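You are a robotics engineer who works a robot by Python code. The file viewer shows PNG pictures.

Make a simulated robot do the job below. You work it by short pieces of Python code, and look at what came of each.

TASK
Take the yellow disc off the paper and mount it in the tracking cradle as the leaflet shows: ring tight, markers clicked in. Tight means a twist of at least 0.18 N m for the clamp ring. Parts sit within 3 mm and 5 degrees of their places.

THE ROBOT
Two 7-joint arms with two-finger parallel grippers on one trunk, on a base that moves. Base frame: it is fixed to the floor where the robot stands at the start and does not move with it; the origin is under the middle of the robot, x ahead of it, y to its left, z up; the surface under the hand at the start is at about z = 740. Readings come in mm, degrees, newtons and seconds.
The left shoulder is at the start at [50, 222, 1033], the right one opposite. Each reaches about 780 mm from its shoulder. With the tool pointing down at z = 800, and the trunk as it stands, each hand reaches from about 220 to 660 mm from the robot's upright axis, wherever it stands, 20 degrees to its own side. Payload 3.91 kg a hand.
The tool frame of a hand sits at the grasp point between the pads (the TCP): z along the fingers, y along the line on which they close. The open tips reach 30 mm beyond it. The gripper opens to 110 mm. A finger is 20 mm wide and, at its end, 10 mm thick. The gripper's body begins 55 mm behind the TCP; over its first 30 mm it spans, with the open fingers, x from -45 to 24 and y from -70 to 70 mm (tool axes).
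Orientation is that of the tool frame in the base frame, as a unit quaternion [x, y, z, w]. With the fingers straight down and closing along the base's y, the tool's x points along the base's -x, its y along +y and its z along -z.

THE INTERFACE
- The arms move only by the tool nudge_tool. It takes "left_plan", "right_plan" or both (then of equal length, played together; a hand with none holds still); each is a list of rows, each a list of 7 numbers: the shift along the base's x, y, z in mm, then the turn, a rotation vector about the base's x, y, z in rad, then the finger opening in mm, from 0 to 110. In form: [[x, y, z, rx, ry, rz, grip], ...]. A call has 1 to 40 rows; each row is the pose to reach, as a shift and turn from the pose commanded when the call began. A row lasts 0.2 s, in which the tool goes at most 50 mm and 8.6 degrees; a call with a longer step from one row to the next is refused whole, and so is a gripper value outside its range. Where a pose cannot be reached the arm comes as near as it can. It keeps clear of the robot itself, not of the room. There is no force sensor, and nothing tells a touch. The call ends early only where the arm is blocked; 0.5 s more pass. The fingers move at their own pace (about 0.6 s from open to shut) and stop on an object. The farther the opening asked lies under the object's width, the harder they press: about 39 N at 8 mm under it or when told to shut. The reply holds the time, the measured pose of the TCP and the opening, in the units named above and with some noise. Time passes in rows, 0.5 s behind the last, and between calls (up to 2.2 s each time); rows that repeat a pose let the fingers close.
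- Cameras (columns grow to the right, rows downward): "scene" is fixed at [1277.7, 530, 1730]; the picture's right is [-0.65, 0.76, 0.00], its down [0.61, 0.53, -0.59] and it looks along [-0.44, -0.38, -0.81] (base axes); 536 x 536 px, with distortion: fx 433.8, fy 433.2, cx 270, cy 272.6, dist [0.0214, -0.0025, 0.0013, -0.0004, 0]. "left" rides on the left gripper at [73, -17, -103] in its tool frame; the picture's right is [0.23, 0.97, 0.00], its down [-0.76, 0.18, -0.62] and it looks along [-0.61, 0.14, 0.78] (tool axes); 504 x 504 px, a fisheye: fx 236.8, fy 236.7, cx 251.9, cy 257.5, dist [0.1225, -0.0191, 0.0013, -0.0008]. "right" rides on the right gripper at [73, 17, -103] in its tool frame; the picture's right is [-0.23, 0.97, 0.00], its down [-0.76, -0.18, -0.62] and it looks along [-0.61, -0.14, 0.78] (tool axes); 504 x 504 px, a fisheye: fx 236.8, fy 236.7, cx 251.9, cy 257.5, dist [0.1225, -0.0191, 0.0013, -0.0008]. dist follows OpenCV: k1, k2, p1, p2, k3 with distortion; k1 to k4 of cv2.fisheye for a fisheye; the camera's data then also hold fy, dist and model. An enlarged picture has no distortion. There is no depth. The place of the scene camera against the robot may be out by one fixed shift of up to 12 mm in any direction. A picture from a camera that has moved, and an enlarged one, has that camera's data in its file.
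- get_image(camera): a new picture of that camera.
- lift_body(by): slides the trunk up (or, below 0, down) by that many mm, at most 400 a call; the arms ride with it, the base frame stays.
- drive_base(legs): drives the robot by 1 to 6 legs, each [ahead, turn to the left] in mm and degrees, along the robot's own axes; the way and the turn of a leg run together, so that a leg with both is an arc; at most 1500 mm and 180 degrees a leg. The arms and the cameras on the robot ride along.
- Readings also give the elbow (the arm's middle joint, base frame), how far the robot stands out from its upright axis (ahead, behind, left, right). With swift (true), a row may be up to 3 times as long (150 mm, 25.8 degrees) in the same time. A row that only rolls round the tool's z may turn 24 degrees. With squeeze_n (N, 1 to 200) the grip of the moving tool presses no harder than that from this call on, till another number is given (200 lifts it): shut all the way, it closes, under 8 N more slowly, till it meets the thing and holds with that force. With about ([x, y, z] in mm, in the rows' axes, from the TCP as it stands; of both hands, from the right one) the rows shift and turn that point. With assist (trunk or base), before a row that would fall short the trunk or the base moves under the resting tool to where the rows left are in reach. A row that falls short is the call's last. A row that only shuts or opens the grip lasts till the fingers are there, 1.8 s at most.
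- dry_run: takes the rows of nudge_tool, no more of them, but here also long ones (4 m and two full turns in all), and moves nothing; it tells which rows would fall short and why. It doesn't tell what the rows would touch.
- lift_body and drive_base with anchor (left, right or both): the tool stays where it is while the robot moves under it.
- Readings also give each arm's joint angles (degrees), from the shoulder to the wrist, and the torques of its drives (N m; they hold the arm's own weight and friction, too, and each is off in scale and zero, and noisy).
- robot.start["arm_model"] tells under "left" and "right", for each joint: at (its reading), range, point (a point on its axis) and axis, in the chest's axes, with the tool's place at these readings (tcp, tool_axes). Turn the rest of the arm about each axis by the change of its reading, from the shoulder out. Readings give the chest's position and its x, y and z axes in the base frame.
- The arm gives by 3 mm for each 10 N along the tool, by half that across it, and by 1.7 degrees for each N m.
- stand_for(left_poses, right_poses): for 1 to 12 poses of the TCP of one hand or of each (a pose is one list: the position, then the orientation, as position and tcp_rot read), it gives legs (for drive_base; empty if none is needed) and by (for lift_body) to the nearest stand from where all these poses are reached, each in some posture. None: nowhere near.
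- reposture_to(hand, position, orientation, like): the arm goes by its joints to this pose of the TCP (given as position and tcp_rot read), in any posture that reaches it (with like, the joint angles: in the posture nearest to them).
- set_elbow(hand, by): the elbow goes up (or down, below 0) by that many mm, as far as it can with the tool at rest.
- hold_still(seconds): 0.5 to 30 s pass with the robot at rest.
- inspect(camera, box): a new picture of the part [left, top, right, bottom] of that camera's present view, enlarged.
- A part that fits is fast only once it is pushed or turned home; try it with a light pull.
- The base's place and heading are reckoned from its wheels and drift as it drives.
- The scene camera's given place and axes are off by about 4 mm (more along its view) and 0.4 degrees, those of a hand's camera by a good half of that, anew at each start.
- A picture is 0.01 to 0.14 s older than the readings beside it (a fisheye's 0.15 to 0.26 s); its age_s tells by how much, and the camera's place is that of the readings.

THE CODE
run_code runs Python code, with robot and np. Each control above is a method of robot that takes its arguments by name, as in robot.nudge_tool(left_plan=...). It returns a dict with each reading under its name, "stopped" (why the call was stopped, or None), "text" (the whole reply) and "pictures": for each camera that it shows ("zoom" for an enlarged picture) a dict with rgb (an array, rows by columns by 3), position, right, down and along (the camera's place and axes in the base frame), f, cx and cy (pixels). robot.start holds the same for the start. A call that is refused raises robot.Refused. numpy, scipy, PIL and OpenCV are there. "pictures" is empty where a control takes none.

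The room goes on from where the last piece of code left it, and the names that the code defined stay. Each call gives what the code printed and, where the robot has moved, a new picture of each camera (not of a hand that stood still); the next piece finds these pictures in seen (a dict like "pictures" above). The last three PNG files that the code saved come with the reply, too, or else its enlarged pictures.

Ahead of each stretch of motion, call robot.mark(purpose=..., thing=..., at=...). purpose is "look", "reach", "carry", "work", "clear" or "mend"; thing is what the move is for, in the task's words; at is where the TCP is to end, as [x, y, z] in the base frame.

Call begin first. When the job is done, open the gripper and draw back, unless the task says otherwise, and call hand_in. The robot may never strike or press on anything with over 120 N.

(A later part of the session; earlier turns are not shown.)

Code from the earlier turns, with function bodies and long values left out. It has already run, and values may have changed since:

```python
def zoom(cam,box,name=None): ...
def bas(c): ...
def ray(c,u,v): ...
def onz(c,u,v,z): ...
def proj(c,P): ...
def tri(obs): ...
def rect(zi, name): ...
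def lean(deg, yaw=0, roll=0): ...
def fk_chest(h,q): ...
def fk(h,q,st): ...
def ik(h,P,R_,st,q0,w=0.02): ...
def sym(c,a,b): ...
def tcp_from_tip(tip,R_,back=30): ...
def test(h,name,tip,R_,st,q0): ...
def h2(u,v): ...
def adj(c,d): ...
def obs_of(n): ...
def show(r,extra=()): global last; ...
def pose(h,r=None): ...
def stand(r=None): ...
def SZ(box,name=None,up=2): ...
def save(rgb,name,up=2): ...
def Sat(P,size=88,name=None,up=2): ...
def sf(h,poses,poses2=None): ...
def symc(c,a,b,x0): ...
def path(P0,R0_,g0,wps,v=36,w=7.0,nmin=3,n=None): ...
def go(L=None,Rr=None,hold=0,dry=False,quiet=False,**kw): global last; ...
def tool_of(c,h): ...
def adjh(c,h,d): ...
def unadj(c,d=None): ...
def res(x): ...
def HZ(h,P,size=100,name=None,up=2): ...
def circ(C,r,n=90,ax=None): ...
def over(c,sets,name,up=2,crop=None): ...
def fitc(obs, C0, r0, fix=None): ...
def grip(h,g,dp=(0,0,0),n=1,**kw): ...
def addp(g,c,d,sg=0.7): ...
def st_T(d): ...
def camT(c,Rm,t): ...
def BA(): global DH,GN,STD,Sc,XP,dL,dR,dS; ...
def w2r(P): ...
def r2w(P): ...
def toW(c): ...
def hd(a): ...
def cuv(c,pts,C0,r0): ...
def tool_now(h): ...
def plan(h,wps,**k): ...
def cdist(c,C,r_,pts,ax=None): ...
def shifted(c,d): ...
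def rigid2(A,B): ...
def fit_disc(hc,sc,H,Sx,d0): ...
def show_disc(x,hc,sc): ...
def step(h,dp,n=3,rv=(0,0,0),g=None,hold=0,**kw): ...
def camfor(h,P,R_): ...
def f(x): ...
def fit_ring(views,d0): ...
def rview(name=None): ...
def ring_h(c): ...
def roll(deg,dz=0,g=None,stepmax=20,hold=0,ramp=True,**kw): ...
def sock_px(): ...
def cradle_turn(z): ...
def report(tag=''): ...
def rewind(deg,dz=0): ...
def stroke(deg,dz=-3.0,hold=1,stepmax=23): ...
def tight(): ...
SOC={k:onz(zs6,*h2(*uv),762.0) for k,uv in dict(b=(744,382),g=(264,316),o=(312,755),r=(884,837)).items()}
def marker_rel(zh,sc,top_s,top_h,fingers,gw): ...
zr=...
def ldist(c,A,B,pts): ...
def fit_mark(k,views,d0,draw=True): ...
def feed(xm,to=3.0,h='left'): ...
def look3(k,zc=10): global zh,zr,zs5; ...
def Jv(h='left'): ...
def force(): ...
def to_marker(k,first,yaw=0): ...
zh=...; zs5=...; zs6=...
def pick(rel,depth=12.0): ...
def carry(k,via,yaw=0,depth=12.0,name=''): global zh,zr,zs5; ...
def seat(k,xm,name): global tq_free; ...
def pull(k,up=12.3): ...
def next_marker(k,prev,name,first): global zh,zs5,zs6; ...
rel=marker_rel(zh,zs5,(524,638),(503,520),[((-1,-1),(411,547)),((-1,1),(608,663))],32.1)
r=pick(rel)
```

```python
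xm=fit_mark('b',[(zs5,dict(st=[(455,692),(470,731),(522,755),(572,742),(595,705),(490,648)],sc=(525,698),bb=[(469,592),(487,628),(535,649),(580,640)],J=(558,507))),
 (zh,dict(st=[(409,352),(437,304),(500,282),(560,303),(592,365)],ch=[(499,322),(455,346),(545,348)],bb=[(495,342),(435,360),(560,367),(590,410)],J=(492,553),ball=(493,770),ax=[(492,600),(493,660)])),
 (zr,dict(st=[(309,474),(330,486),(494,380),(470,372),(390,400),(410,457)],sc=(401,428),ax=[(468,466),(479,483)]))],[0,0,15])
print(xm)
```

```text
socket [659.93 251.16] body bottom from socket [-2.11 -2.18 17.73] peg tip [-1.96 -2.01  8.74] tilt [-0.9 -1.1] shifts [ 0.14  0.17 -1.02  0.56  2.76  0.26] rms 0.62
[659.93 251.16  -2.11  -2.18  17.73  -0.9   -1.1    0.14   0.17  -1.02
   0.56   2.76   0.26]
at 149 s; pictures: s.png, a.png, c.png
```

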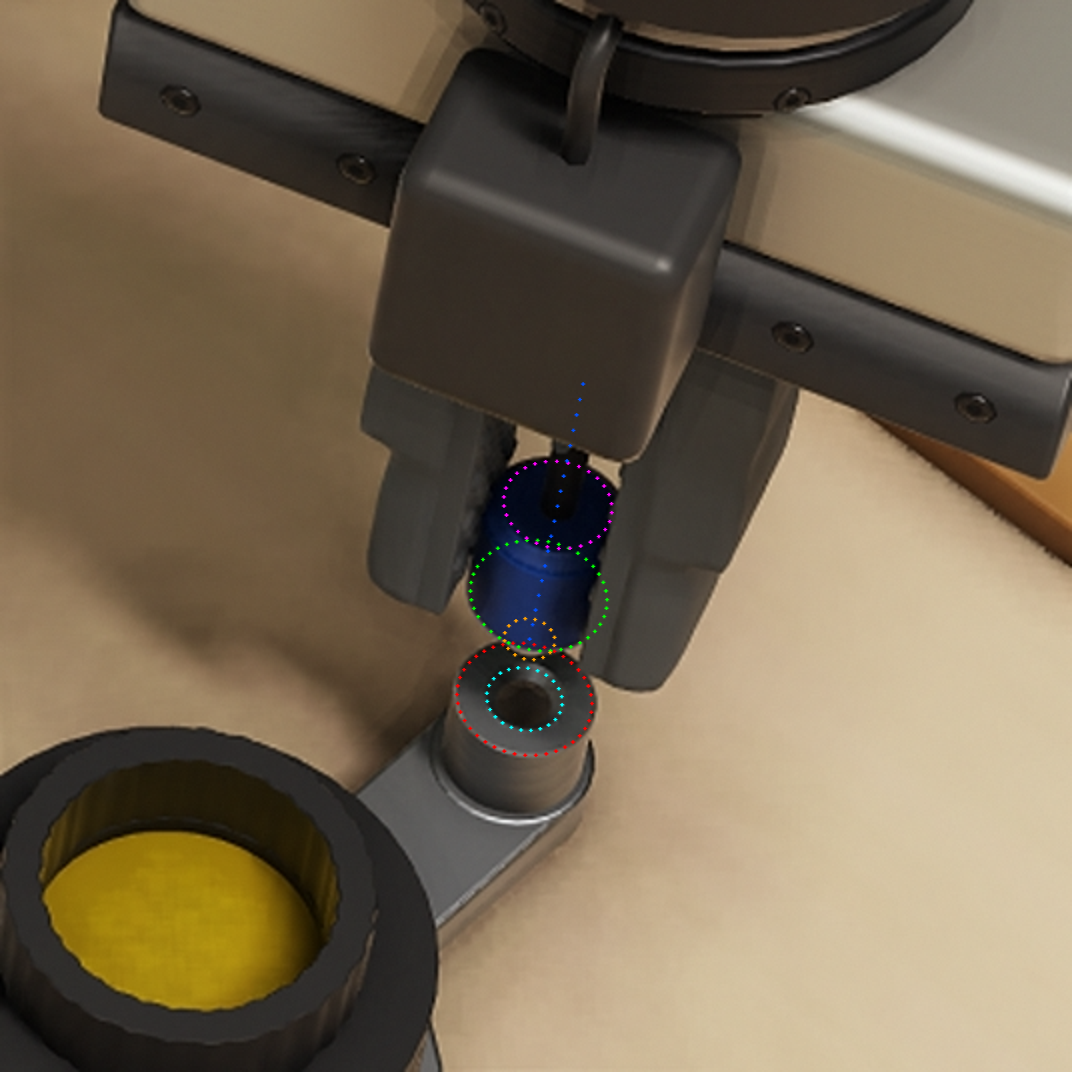

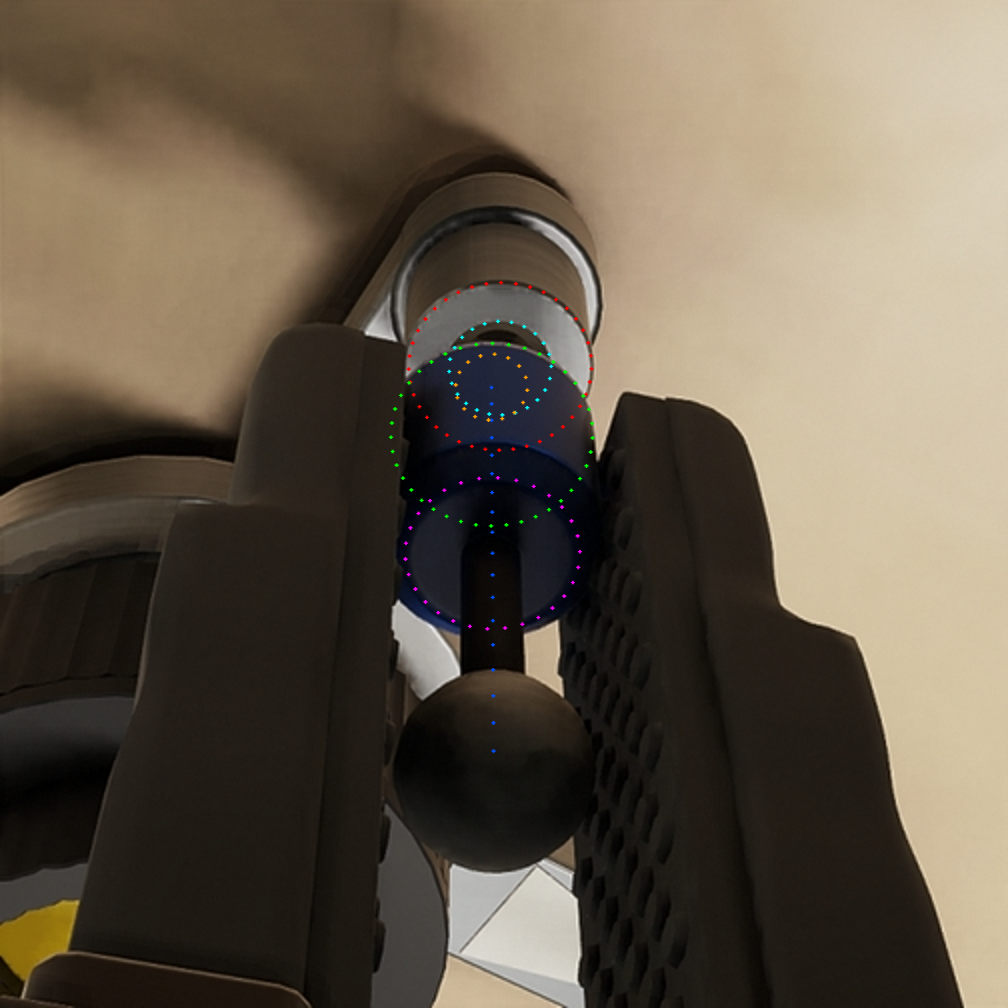

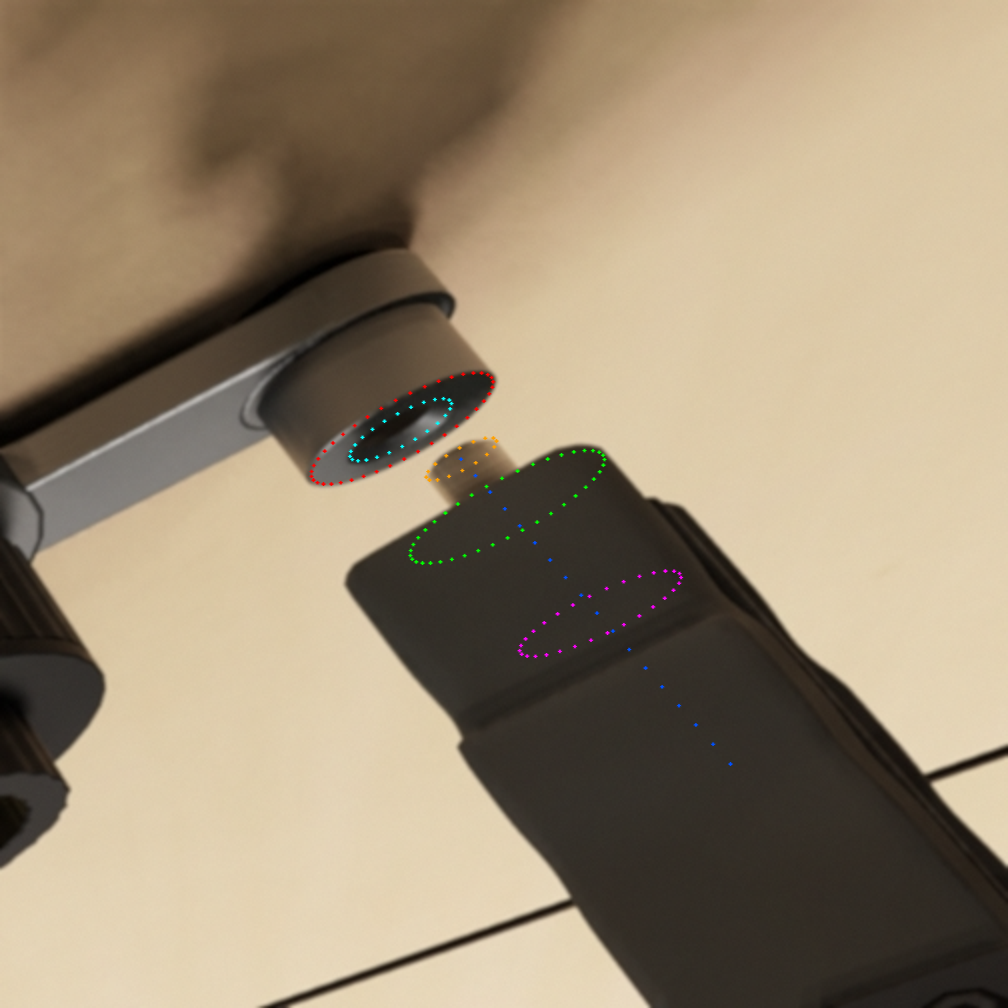

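```python
seat('b',xm,'blue marker')
```

```text
t 150.9 stopped None
  left [662.4, 250.5, 799.5] q [-0.119, 0.993, 0.0, 0.001] grip 15.4 
     j [93.3, 34.7, -113.7, 91.3, 92.3, -68.2, 58.8] tq [12.89, -0.81, 5.34, -0.67, 0.01, 0.02, -0.01] elbow [462.9, 424.7, 1096.9]
  right [800.7, -9.9, 879.5] q [-0.394, 0.882, 0.107, 0.236] grip 39.8 
     j [86.1, 37.8, -93.0, 90.6, -102.4, 55.9, -161.1] tq [11.57, 0.47, 5.08, -0.12, -0.27, -0.36, 0.05] elbow [593.1, -330.7, 1073.9]
  base [228.9, 0.2, 10.6] chest [228.3, -0.1, 1088.7]
feed (np.float64(0.3253038057420611), array([ 0.31, -0.08, -0.17, -0.14,  0.  ,  0.03, -0.02]))
t 152.4 stopped None
  left [663.4, 249.2, 798.3] q [-0.12, 0.993, 0.001, 0.002] grip 15.4 
     j [92.7, 34.5, -113.5, 90.9, 92.0, -68.0, 58.7] tq [7.54, -1.65, 2.39, -0.96, -0.42, 0.99, 0.0] elbow [458.5, 424.1, 1092.4]
  right [798.2, -9.7, 880.0] q [-0.393, 0.882, 0.106, 0.236] grip 39.8 
     j [86.1, 37.8, -93.0, 90.6, -102.4, 55.9, -161.1] tq [11.42, 0.4, 5.09, -0.36, -0.25, -0.35, 0.06] elbow [593.1, -330.7, 1073.9]
  base [228.9, 0.2, 10.6] chest [229.0, -1.3, 1089.6]
press (np.float64(-11.557919745274102), array([-5.04, -0.92, -3.12, -0.43, -0.43,  1.  , -0.01]))
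at 152 s; pictures: scene, left, a.png, s.png, c.png
```

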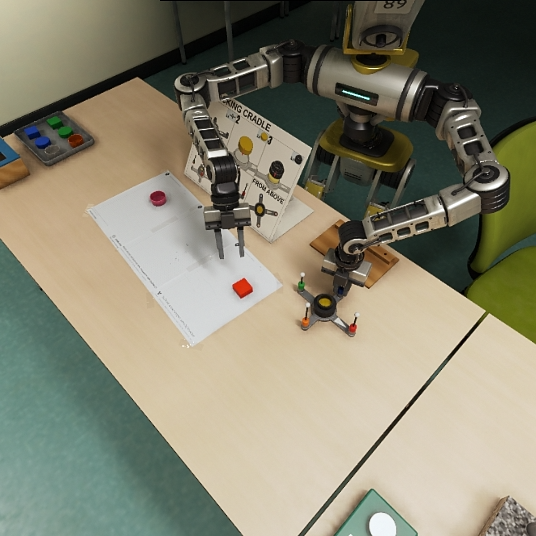

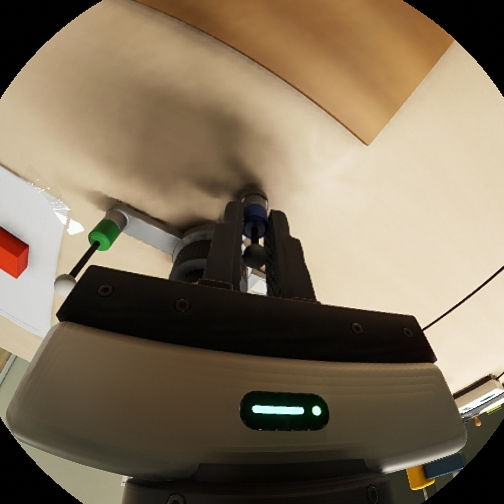

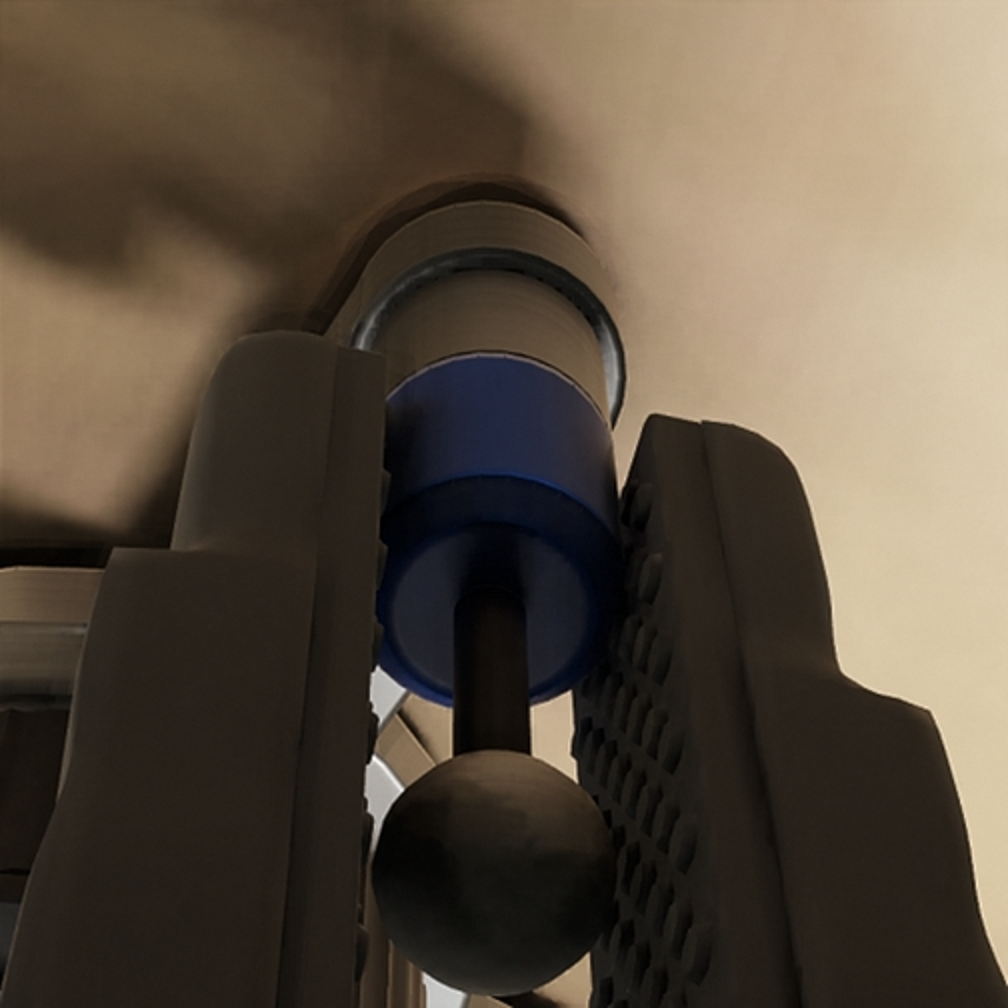

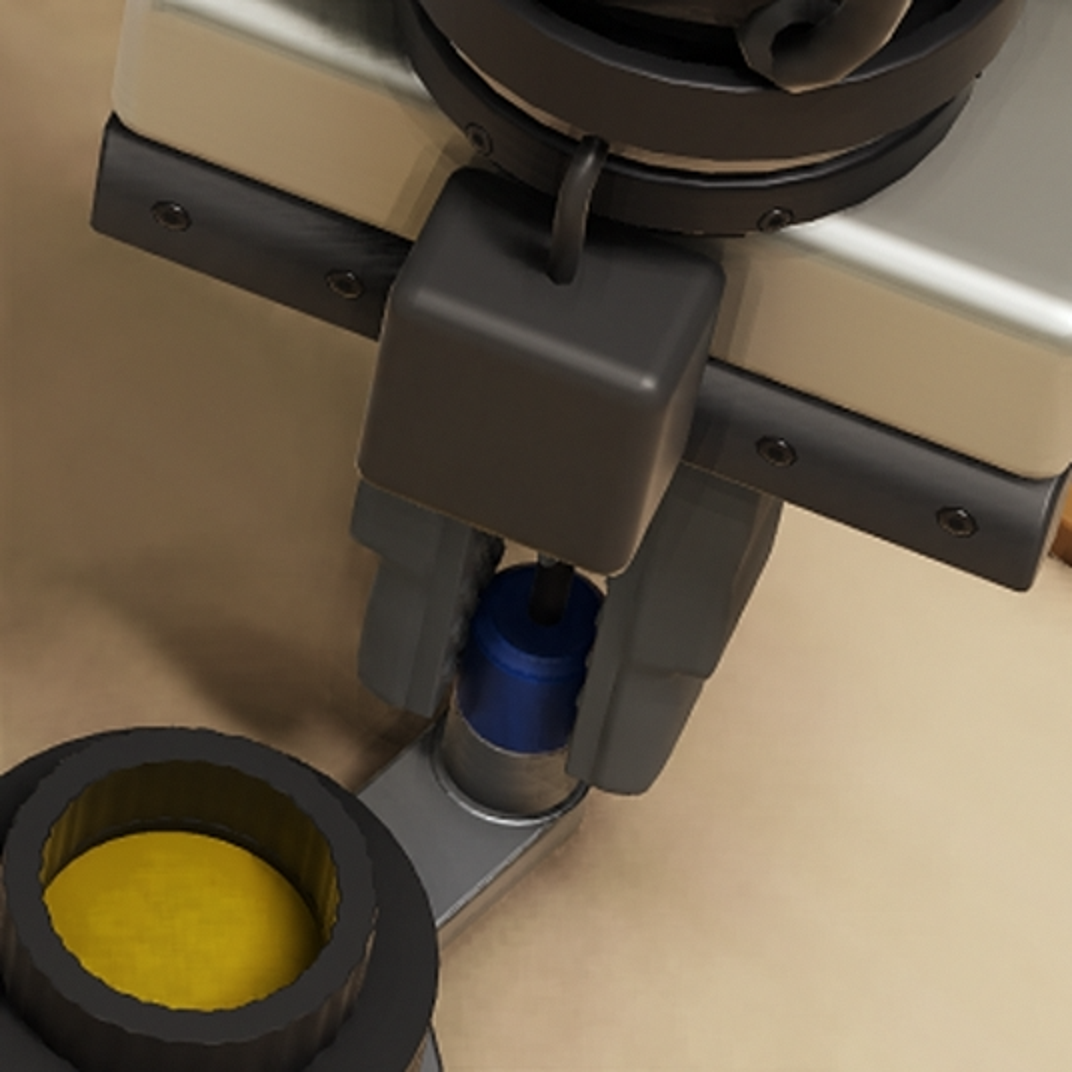

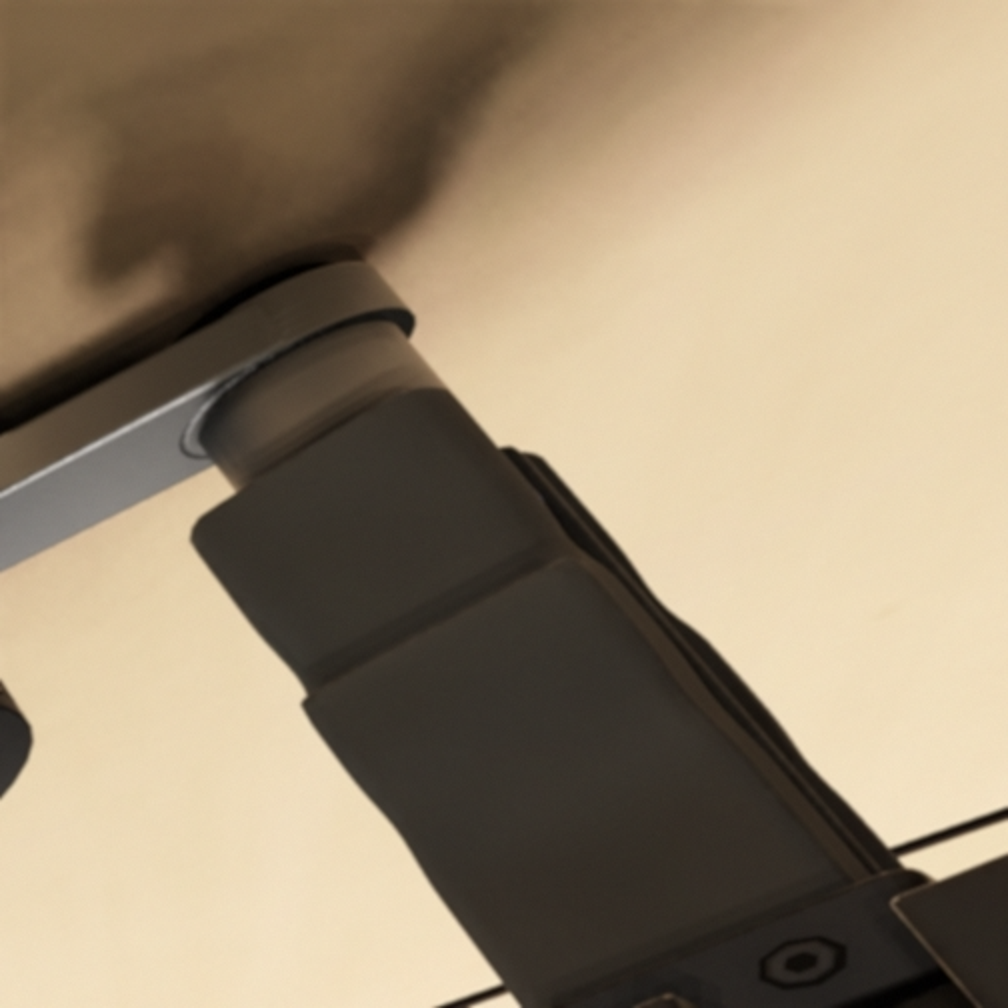

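```python
pull('b',up=13.0)
```

```text
t 154.1 stopped None
  left [662.5, 251.4, 802.8] q [-0.119, 0.993, 0.001, 0.0] grip 15.4 
     j [93.3, 34.9, -113.1, 91.5, 92.2, -68.7, 58.8] tq [12.57, -0.26, 5.41, -0.64, -0.02, 0.12, -0.01] elbow [461.2, 425.4, 1094.6]
  right [799.9, -8.3, 879.6] q [-0.393, 0.883, 0.106, 0.236] grip 39.8 
     j [86.1, 37.8, -93.0, 90.6, -102.4, 55.9, -161.1] tq [11.14, 0.38, 5.08, -0.18, -0.23, -0.38, 0.05] elbow [593.1, -330.7, 1073.9]
  base [228.9, 0.2, 10.6] chest [229.0, -1.0, 1089.5]
pull (np.float64(-0.11243287892709557), array([-0.01,  0.47, -0.1 , -0.11, -0.03,  0.13, -0.02]))
at 154 s; pictures: scene, left, a.png, c.png, s.png
```

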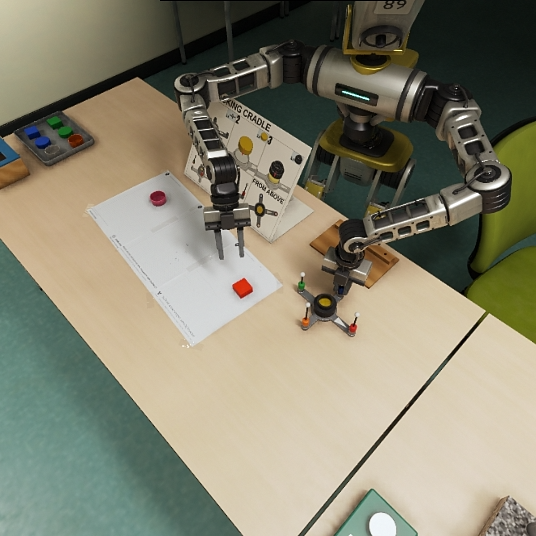

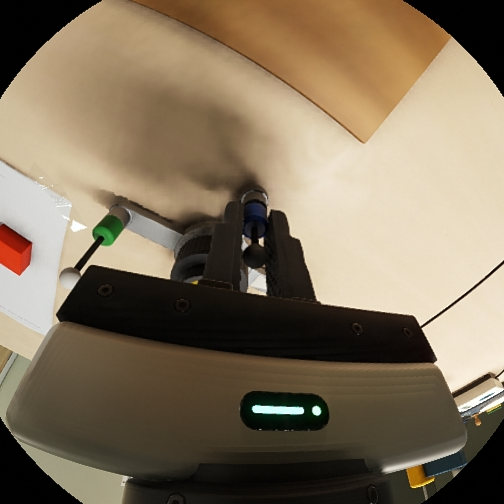

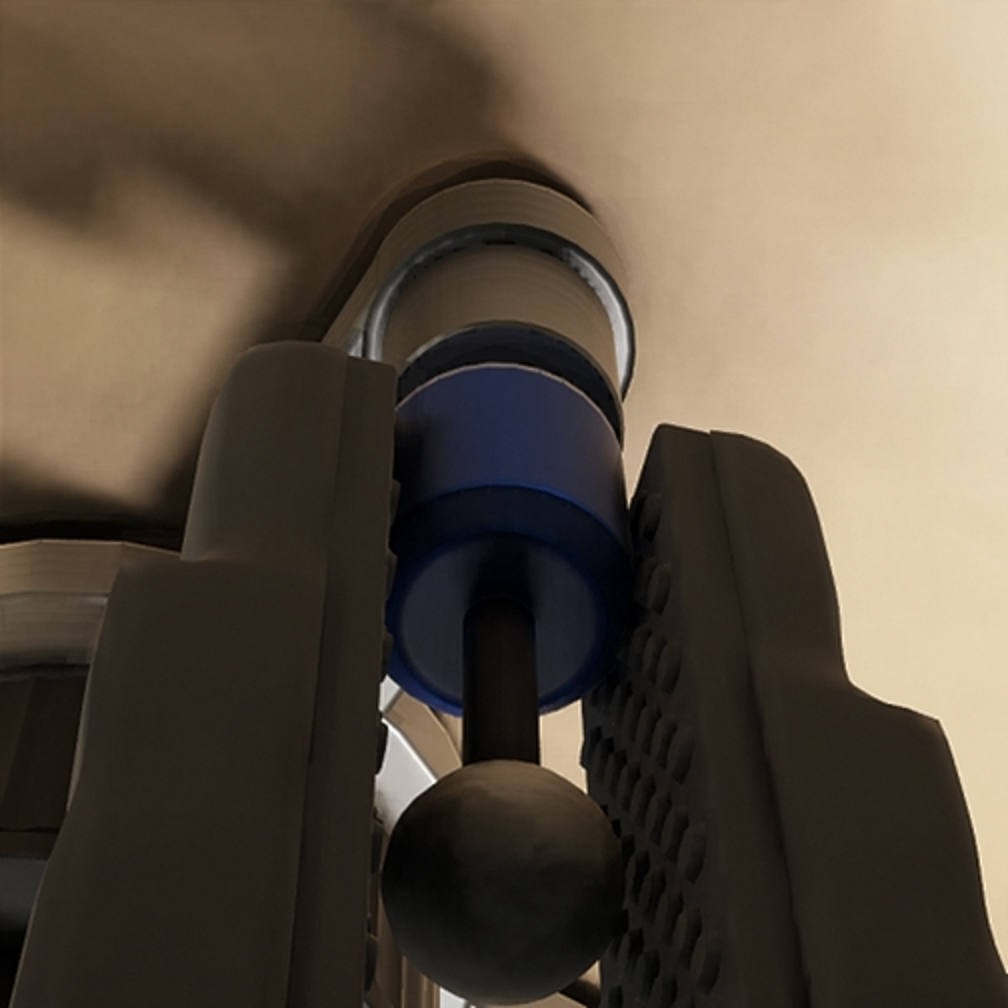

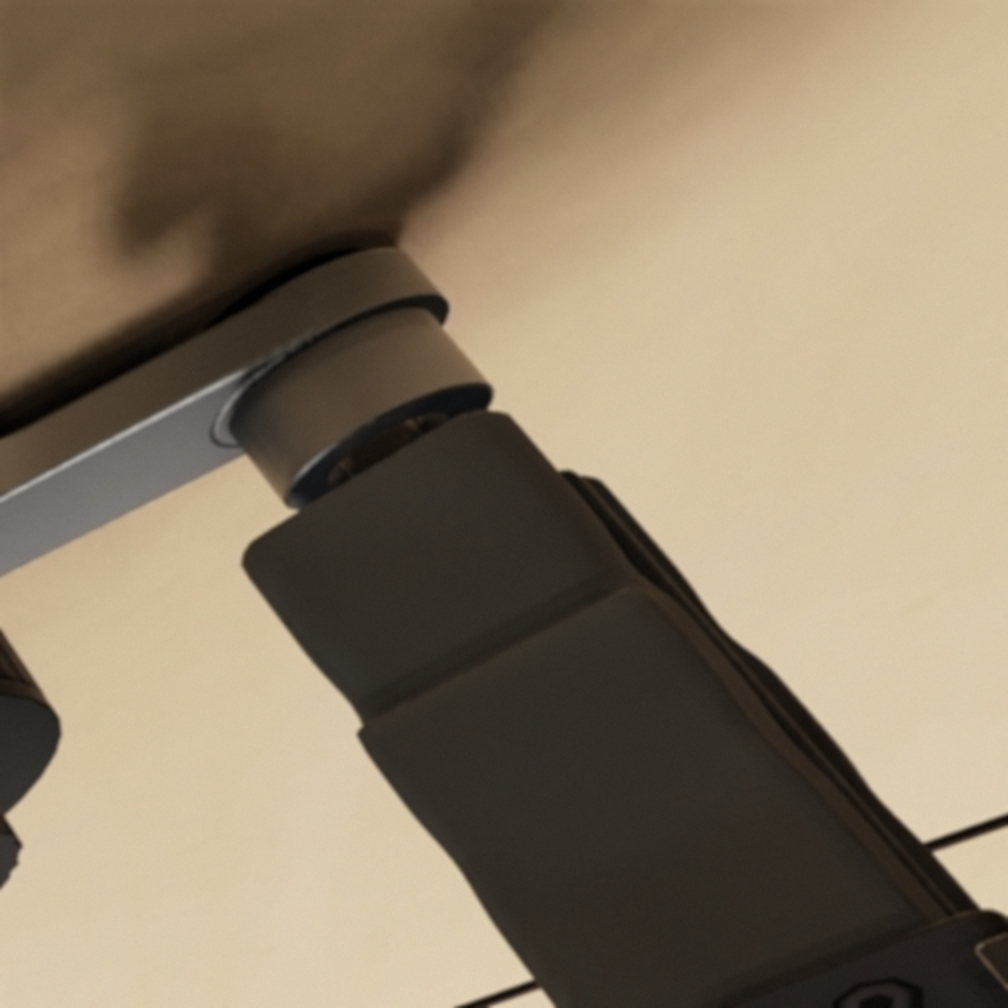

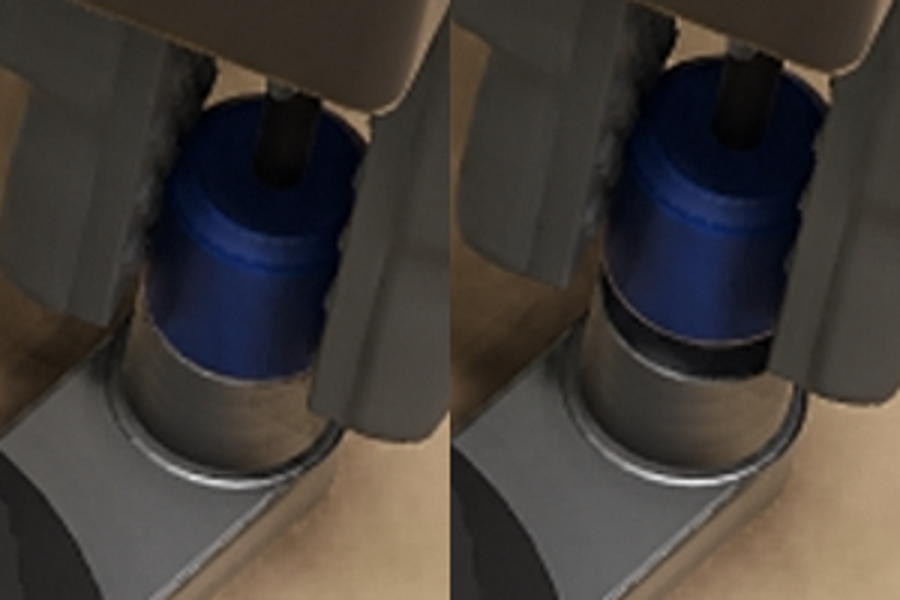

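```python
P1=tool_now('left')[0]
robot.mark(purpose='mend',thing='blue marker',at=(P1+[0,0,-4.5]).tolist())
r=go([[0,0,z_,0,0,0,0] for z_ in (4.,8.,10.,10.,7.,4.,2.,0.,-2.)],hold=2); F=force(); print('feed',F)
if abs(F[0])<3.5:
    r=step('left',(0,0,-15),n=7,hold=3); print('press',force())
look3('b')
```

```text
t 156.4 stopped None
  left [661.7, 250.9, 800.7] q [-0.119, 0.993, 0.001, 0.0] grip 15.4 
     j [92.8, 34.9, -112.8, 91.4, 91.8, -68.7, 58.8] tq [12.84, -0.8, 5.41, -0.53, 0.03, 0.04, 0.0] elbow [461.5, 427.9, 1095.7]
  right [799.9, -8.3, 879.4] q [-0.393, 0.883, 0.106, 0.236] grip 39.8 
     j [86.1, 37.8, -93.0, 90.6, -102.4, 55.9, -161.1] tq [11.44, 0.39, 5.09, -0.11, -0.28, -0.37, 0.05] elbow [593.1, -330.7, 1073.9]
  base [228.9, 0.2, 10.6] chest [229.0, -1.0, 1089.5]
feed (np.float64(0.30935401176261046), array([ 0.26, -0.07, -0.1 ,  0.  ,  0.02,  0.05, -0.01]))
t 158.5 stopped None
  left [663.9, 250.3, 798.0] q [-0.12, 0.993, 0.001, 0.002] grip 15.5 
     j [92.1, 34.7, -112.7, 90.8, 91.5, -68.6, 58.6] tq [5.92, -1.2, 1.14, -1.56, -0.82, 1.44, -0.03] elbow [458.5, 425.4, 1090.4]
  right [798.6, -9.0, 880.0] q [-0.394, 0.882, 0.107, 0.236] grip 39.8 
     j [86.1, 37.7, -93.0, 90.6, -102.4, 55.9, -161.1] tq [11.81, 0.54, 4.92, -0.3, -0.21, -0.35, 0.08] elbow [593.1, -330.7, 1073.9]
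  base [228.9, 0.2, 10.6] chest [227.3, -2.8, 1089.8]
press (np.float64(-15.507607935725959), array([-6.66, -0.47, -4.37, -1.03, -0.83,  1.45, -0.04]))
at 159 s; pictures: scene, left, a.png, s.png, c.png
```

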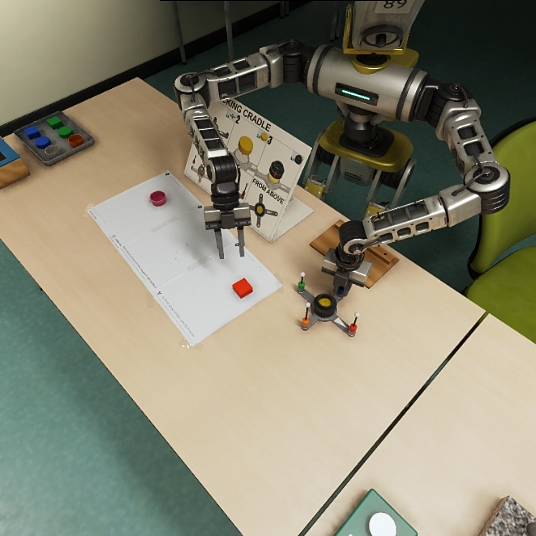

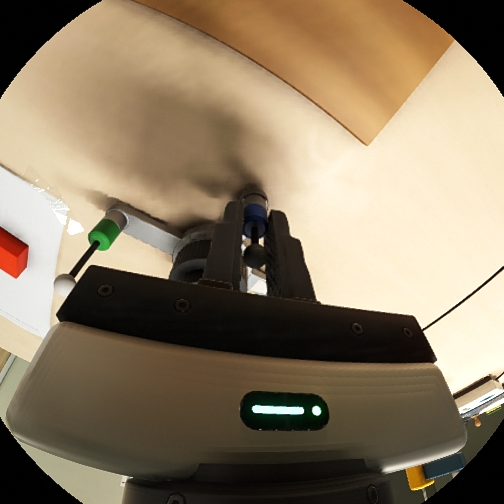

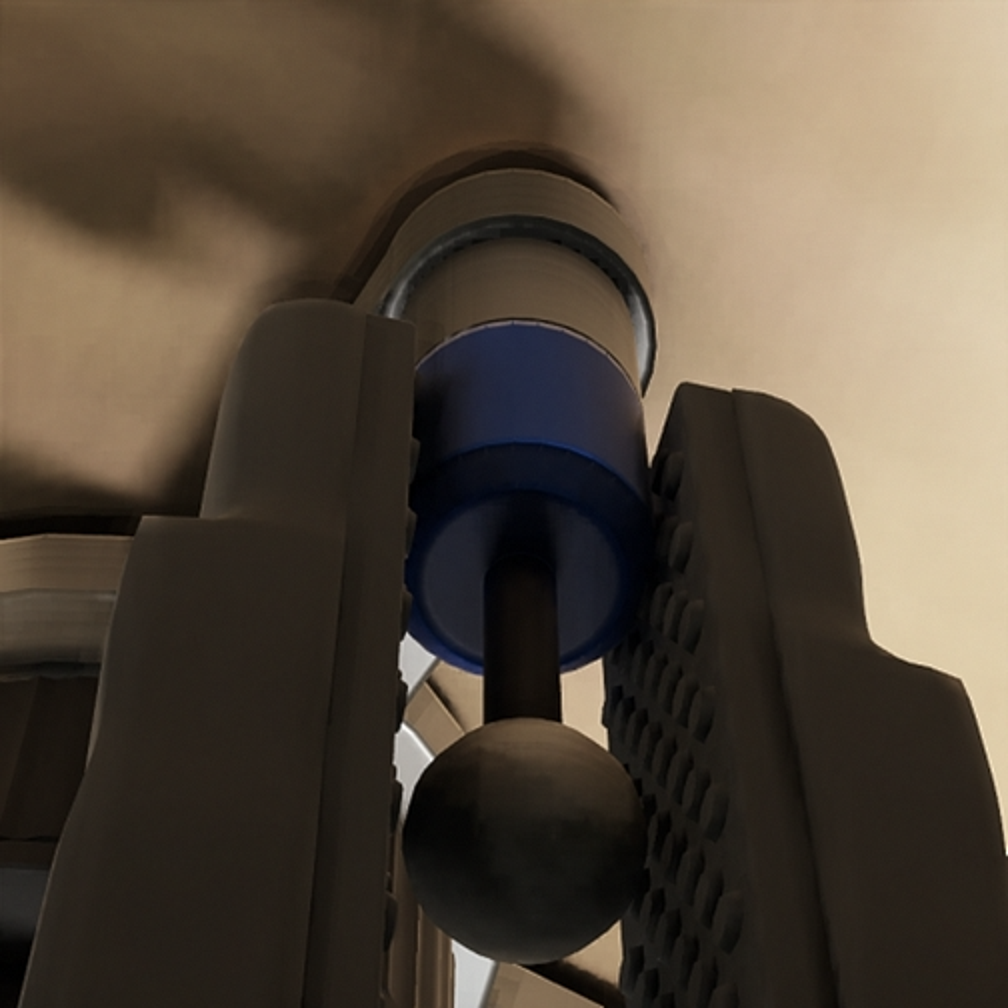

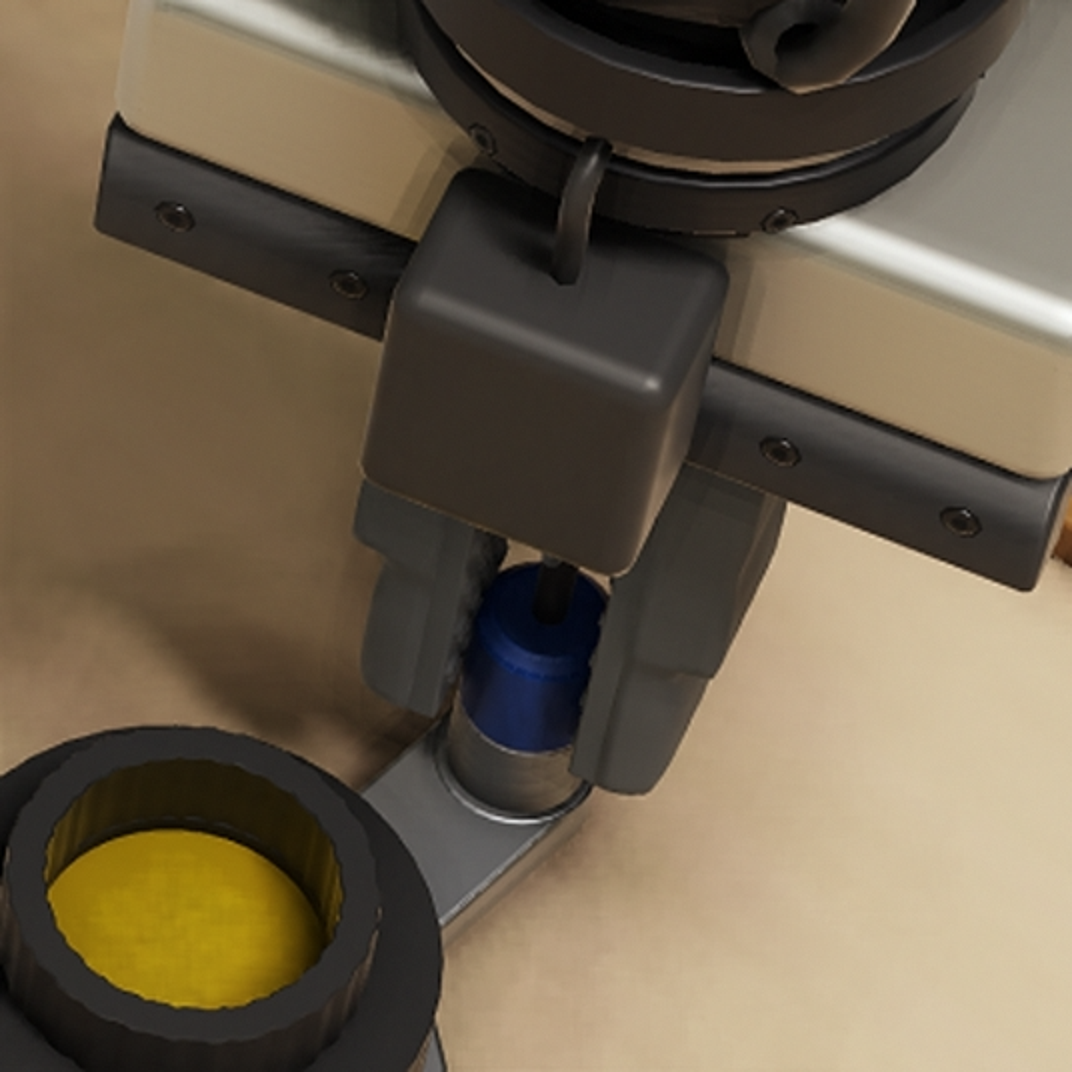

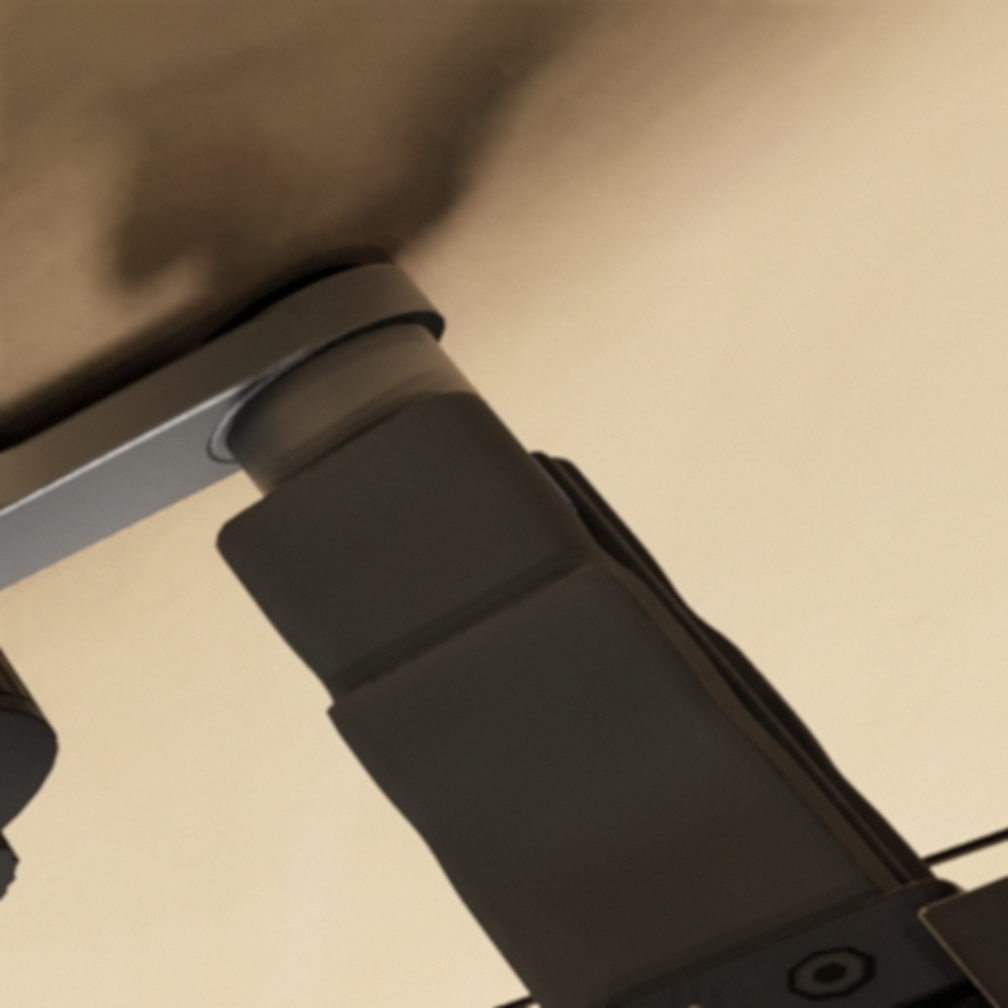

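```python
robot.mark(purpose='work',thing='blue marker',at=(tool_now('left')[0]+[0,0,2]).tolist())
pull('b',up=17.0)
```

```text
t 160.2 stopped None
  left [663.6, 249.4, 800.9] q [-0.12, 0.993, 0.001, -0.002] grip 15.5 
     j [92.9, 34.5, -113.3, 91.0, 92.3, -68.6, 58.7] tq [15.25, -0.53, 6.91, -0.34, 0.0, 0.12, -0.03] elbow [459.1, 425.4, 1093.0]
  right [800.4, -8.3, 881.0] q [-0.394, 0.882, 0.106, 0.235] grip 39.8 
     j [86.0, 37.7, -93.0, 90.6, -102.5, 55.7, -161.1] tq [11.26, 0.45, 4.94, -0.3, -0.27, -0.39, 0.08] elbow [590.2, -328.5, 1073.3]
  base [228.9, 0.2, 10.6] chest [229.6, -1.4, 1093.1]
pull (np.float64(5.855400288114131), array([ 2.67,  0.2 ,  1.4 ,  0.19, -0.01,  0.13, -0.04]))
at 160 s; pictures: scene, left, a.png, c.png, s.png
```

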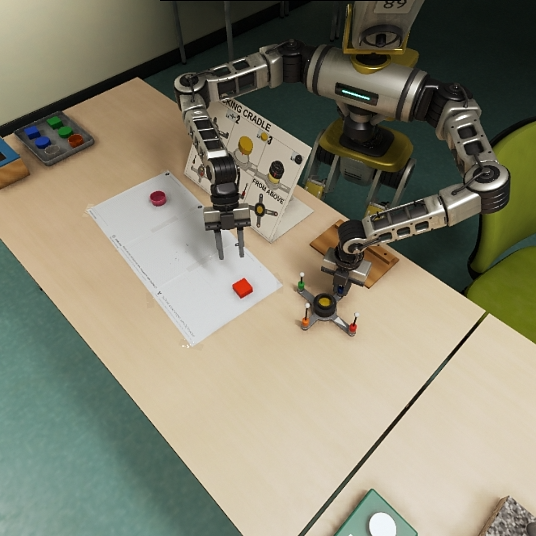

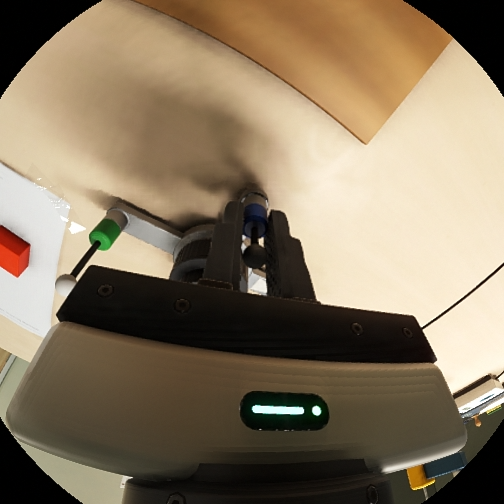

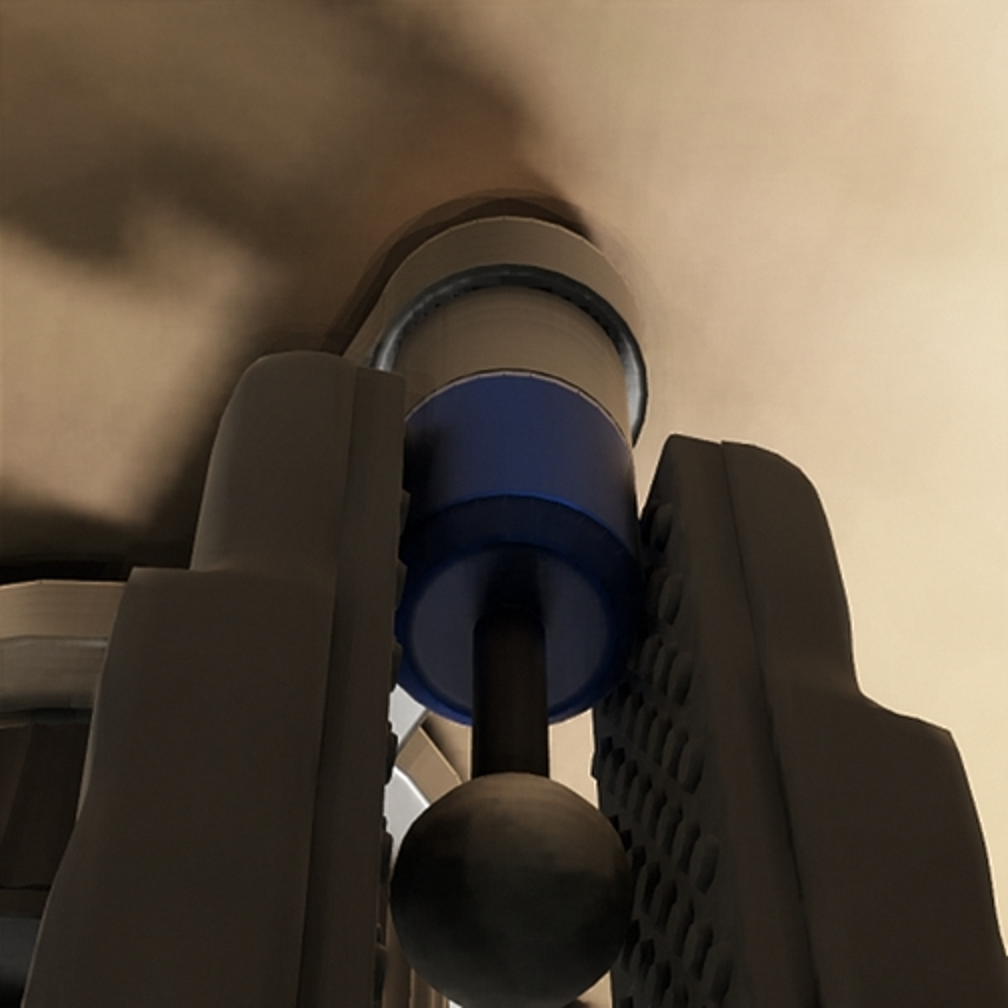

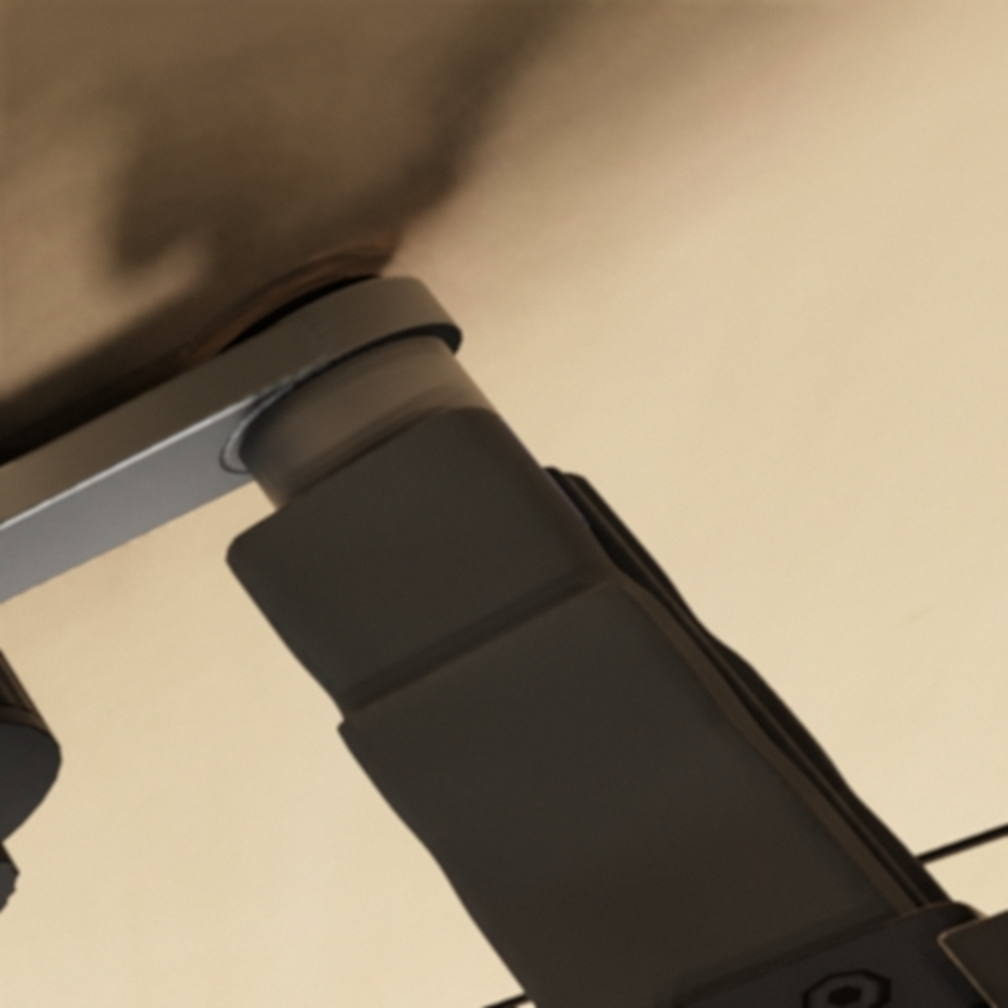

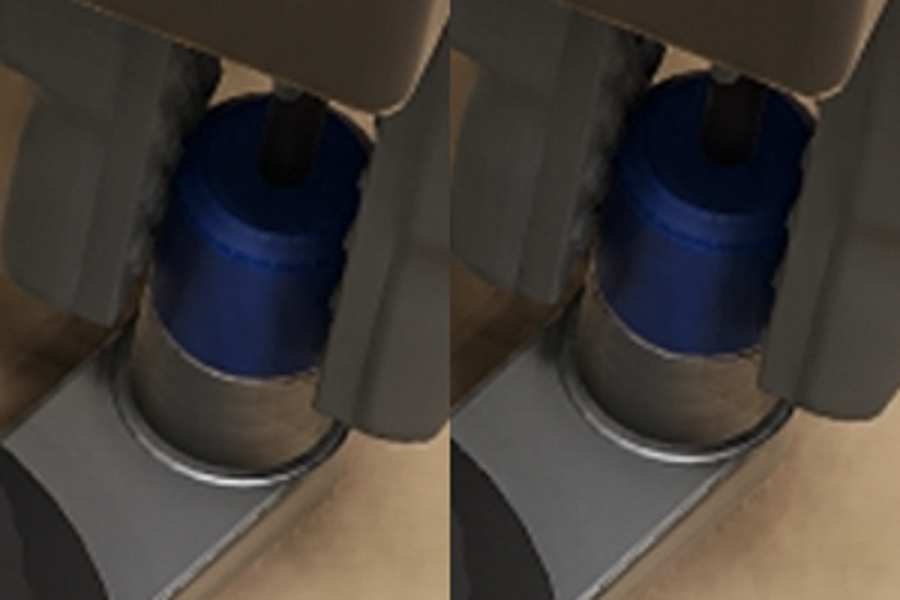

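```python
sc=robot.get_image(camera='scene')['pictures']['scene']
s0=robot.start['pictures']['scene'] if 'pictures' in robot.start else robot.start['scene']
save(np.hstack([s0['rgb'],sc['rgb']]),'s.png',2)
z=robot.inspect(camera='scene',box=[180,90,330,240])['pictures']['zoom']
save(z['rgb'],'a.png',2)
```

```text
at 160 s; pictures: a.png
```

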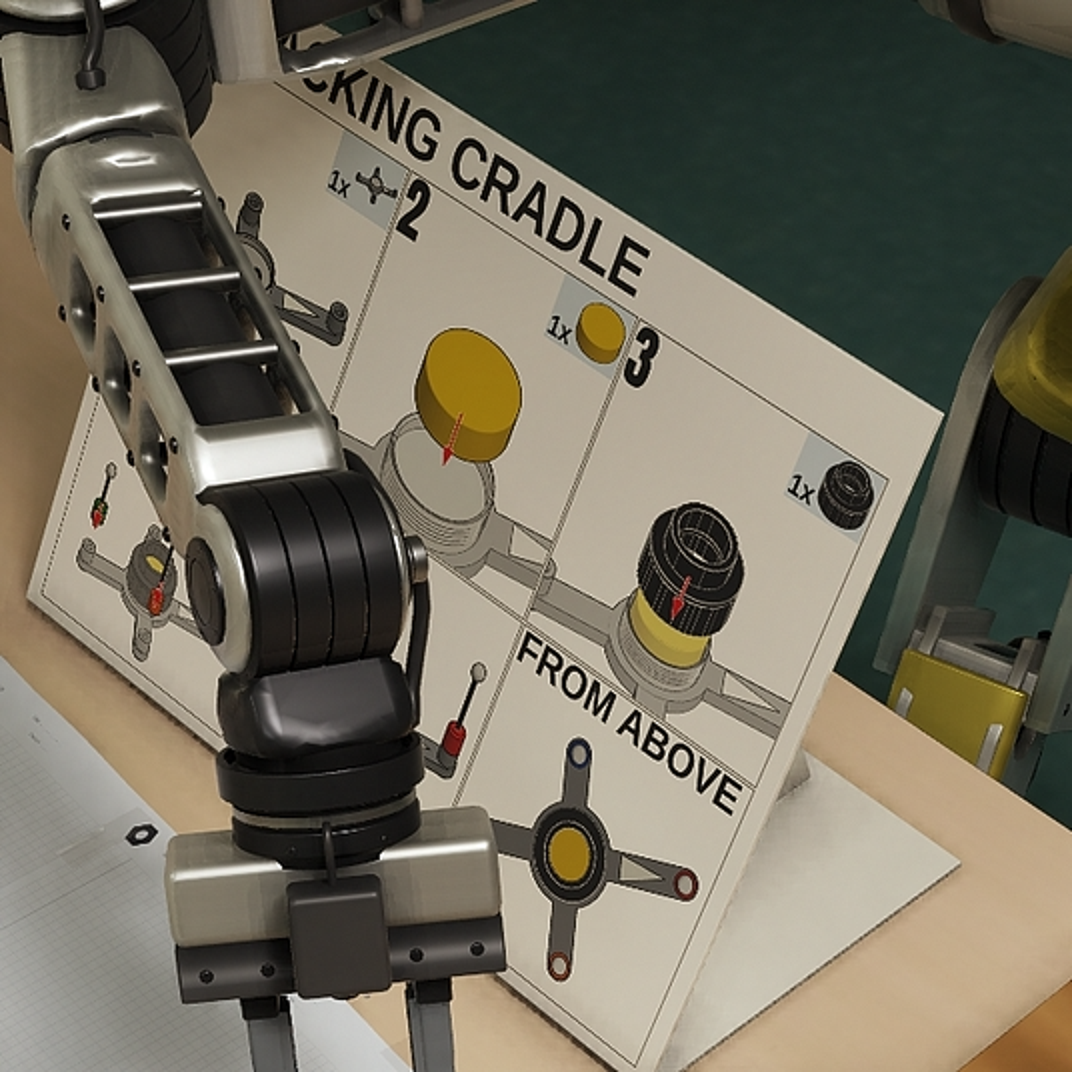

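```python
from PIL import Image
Image.fromarray(np.hstack([s0['rgb'],sc['rgb']]).astype(np.uint8)).resize((1608,804),Image.LANCZOS).save('cmp.png')
```

```text
at 160 s; pictures: cmp.png
```

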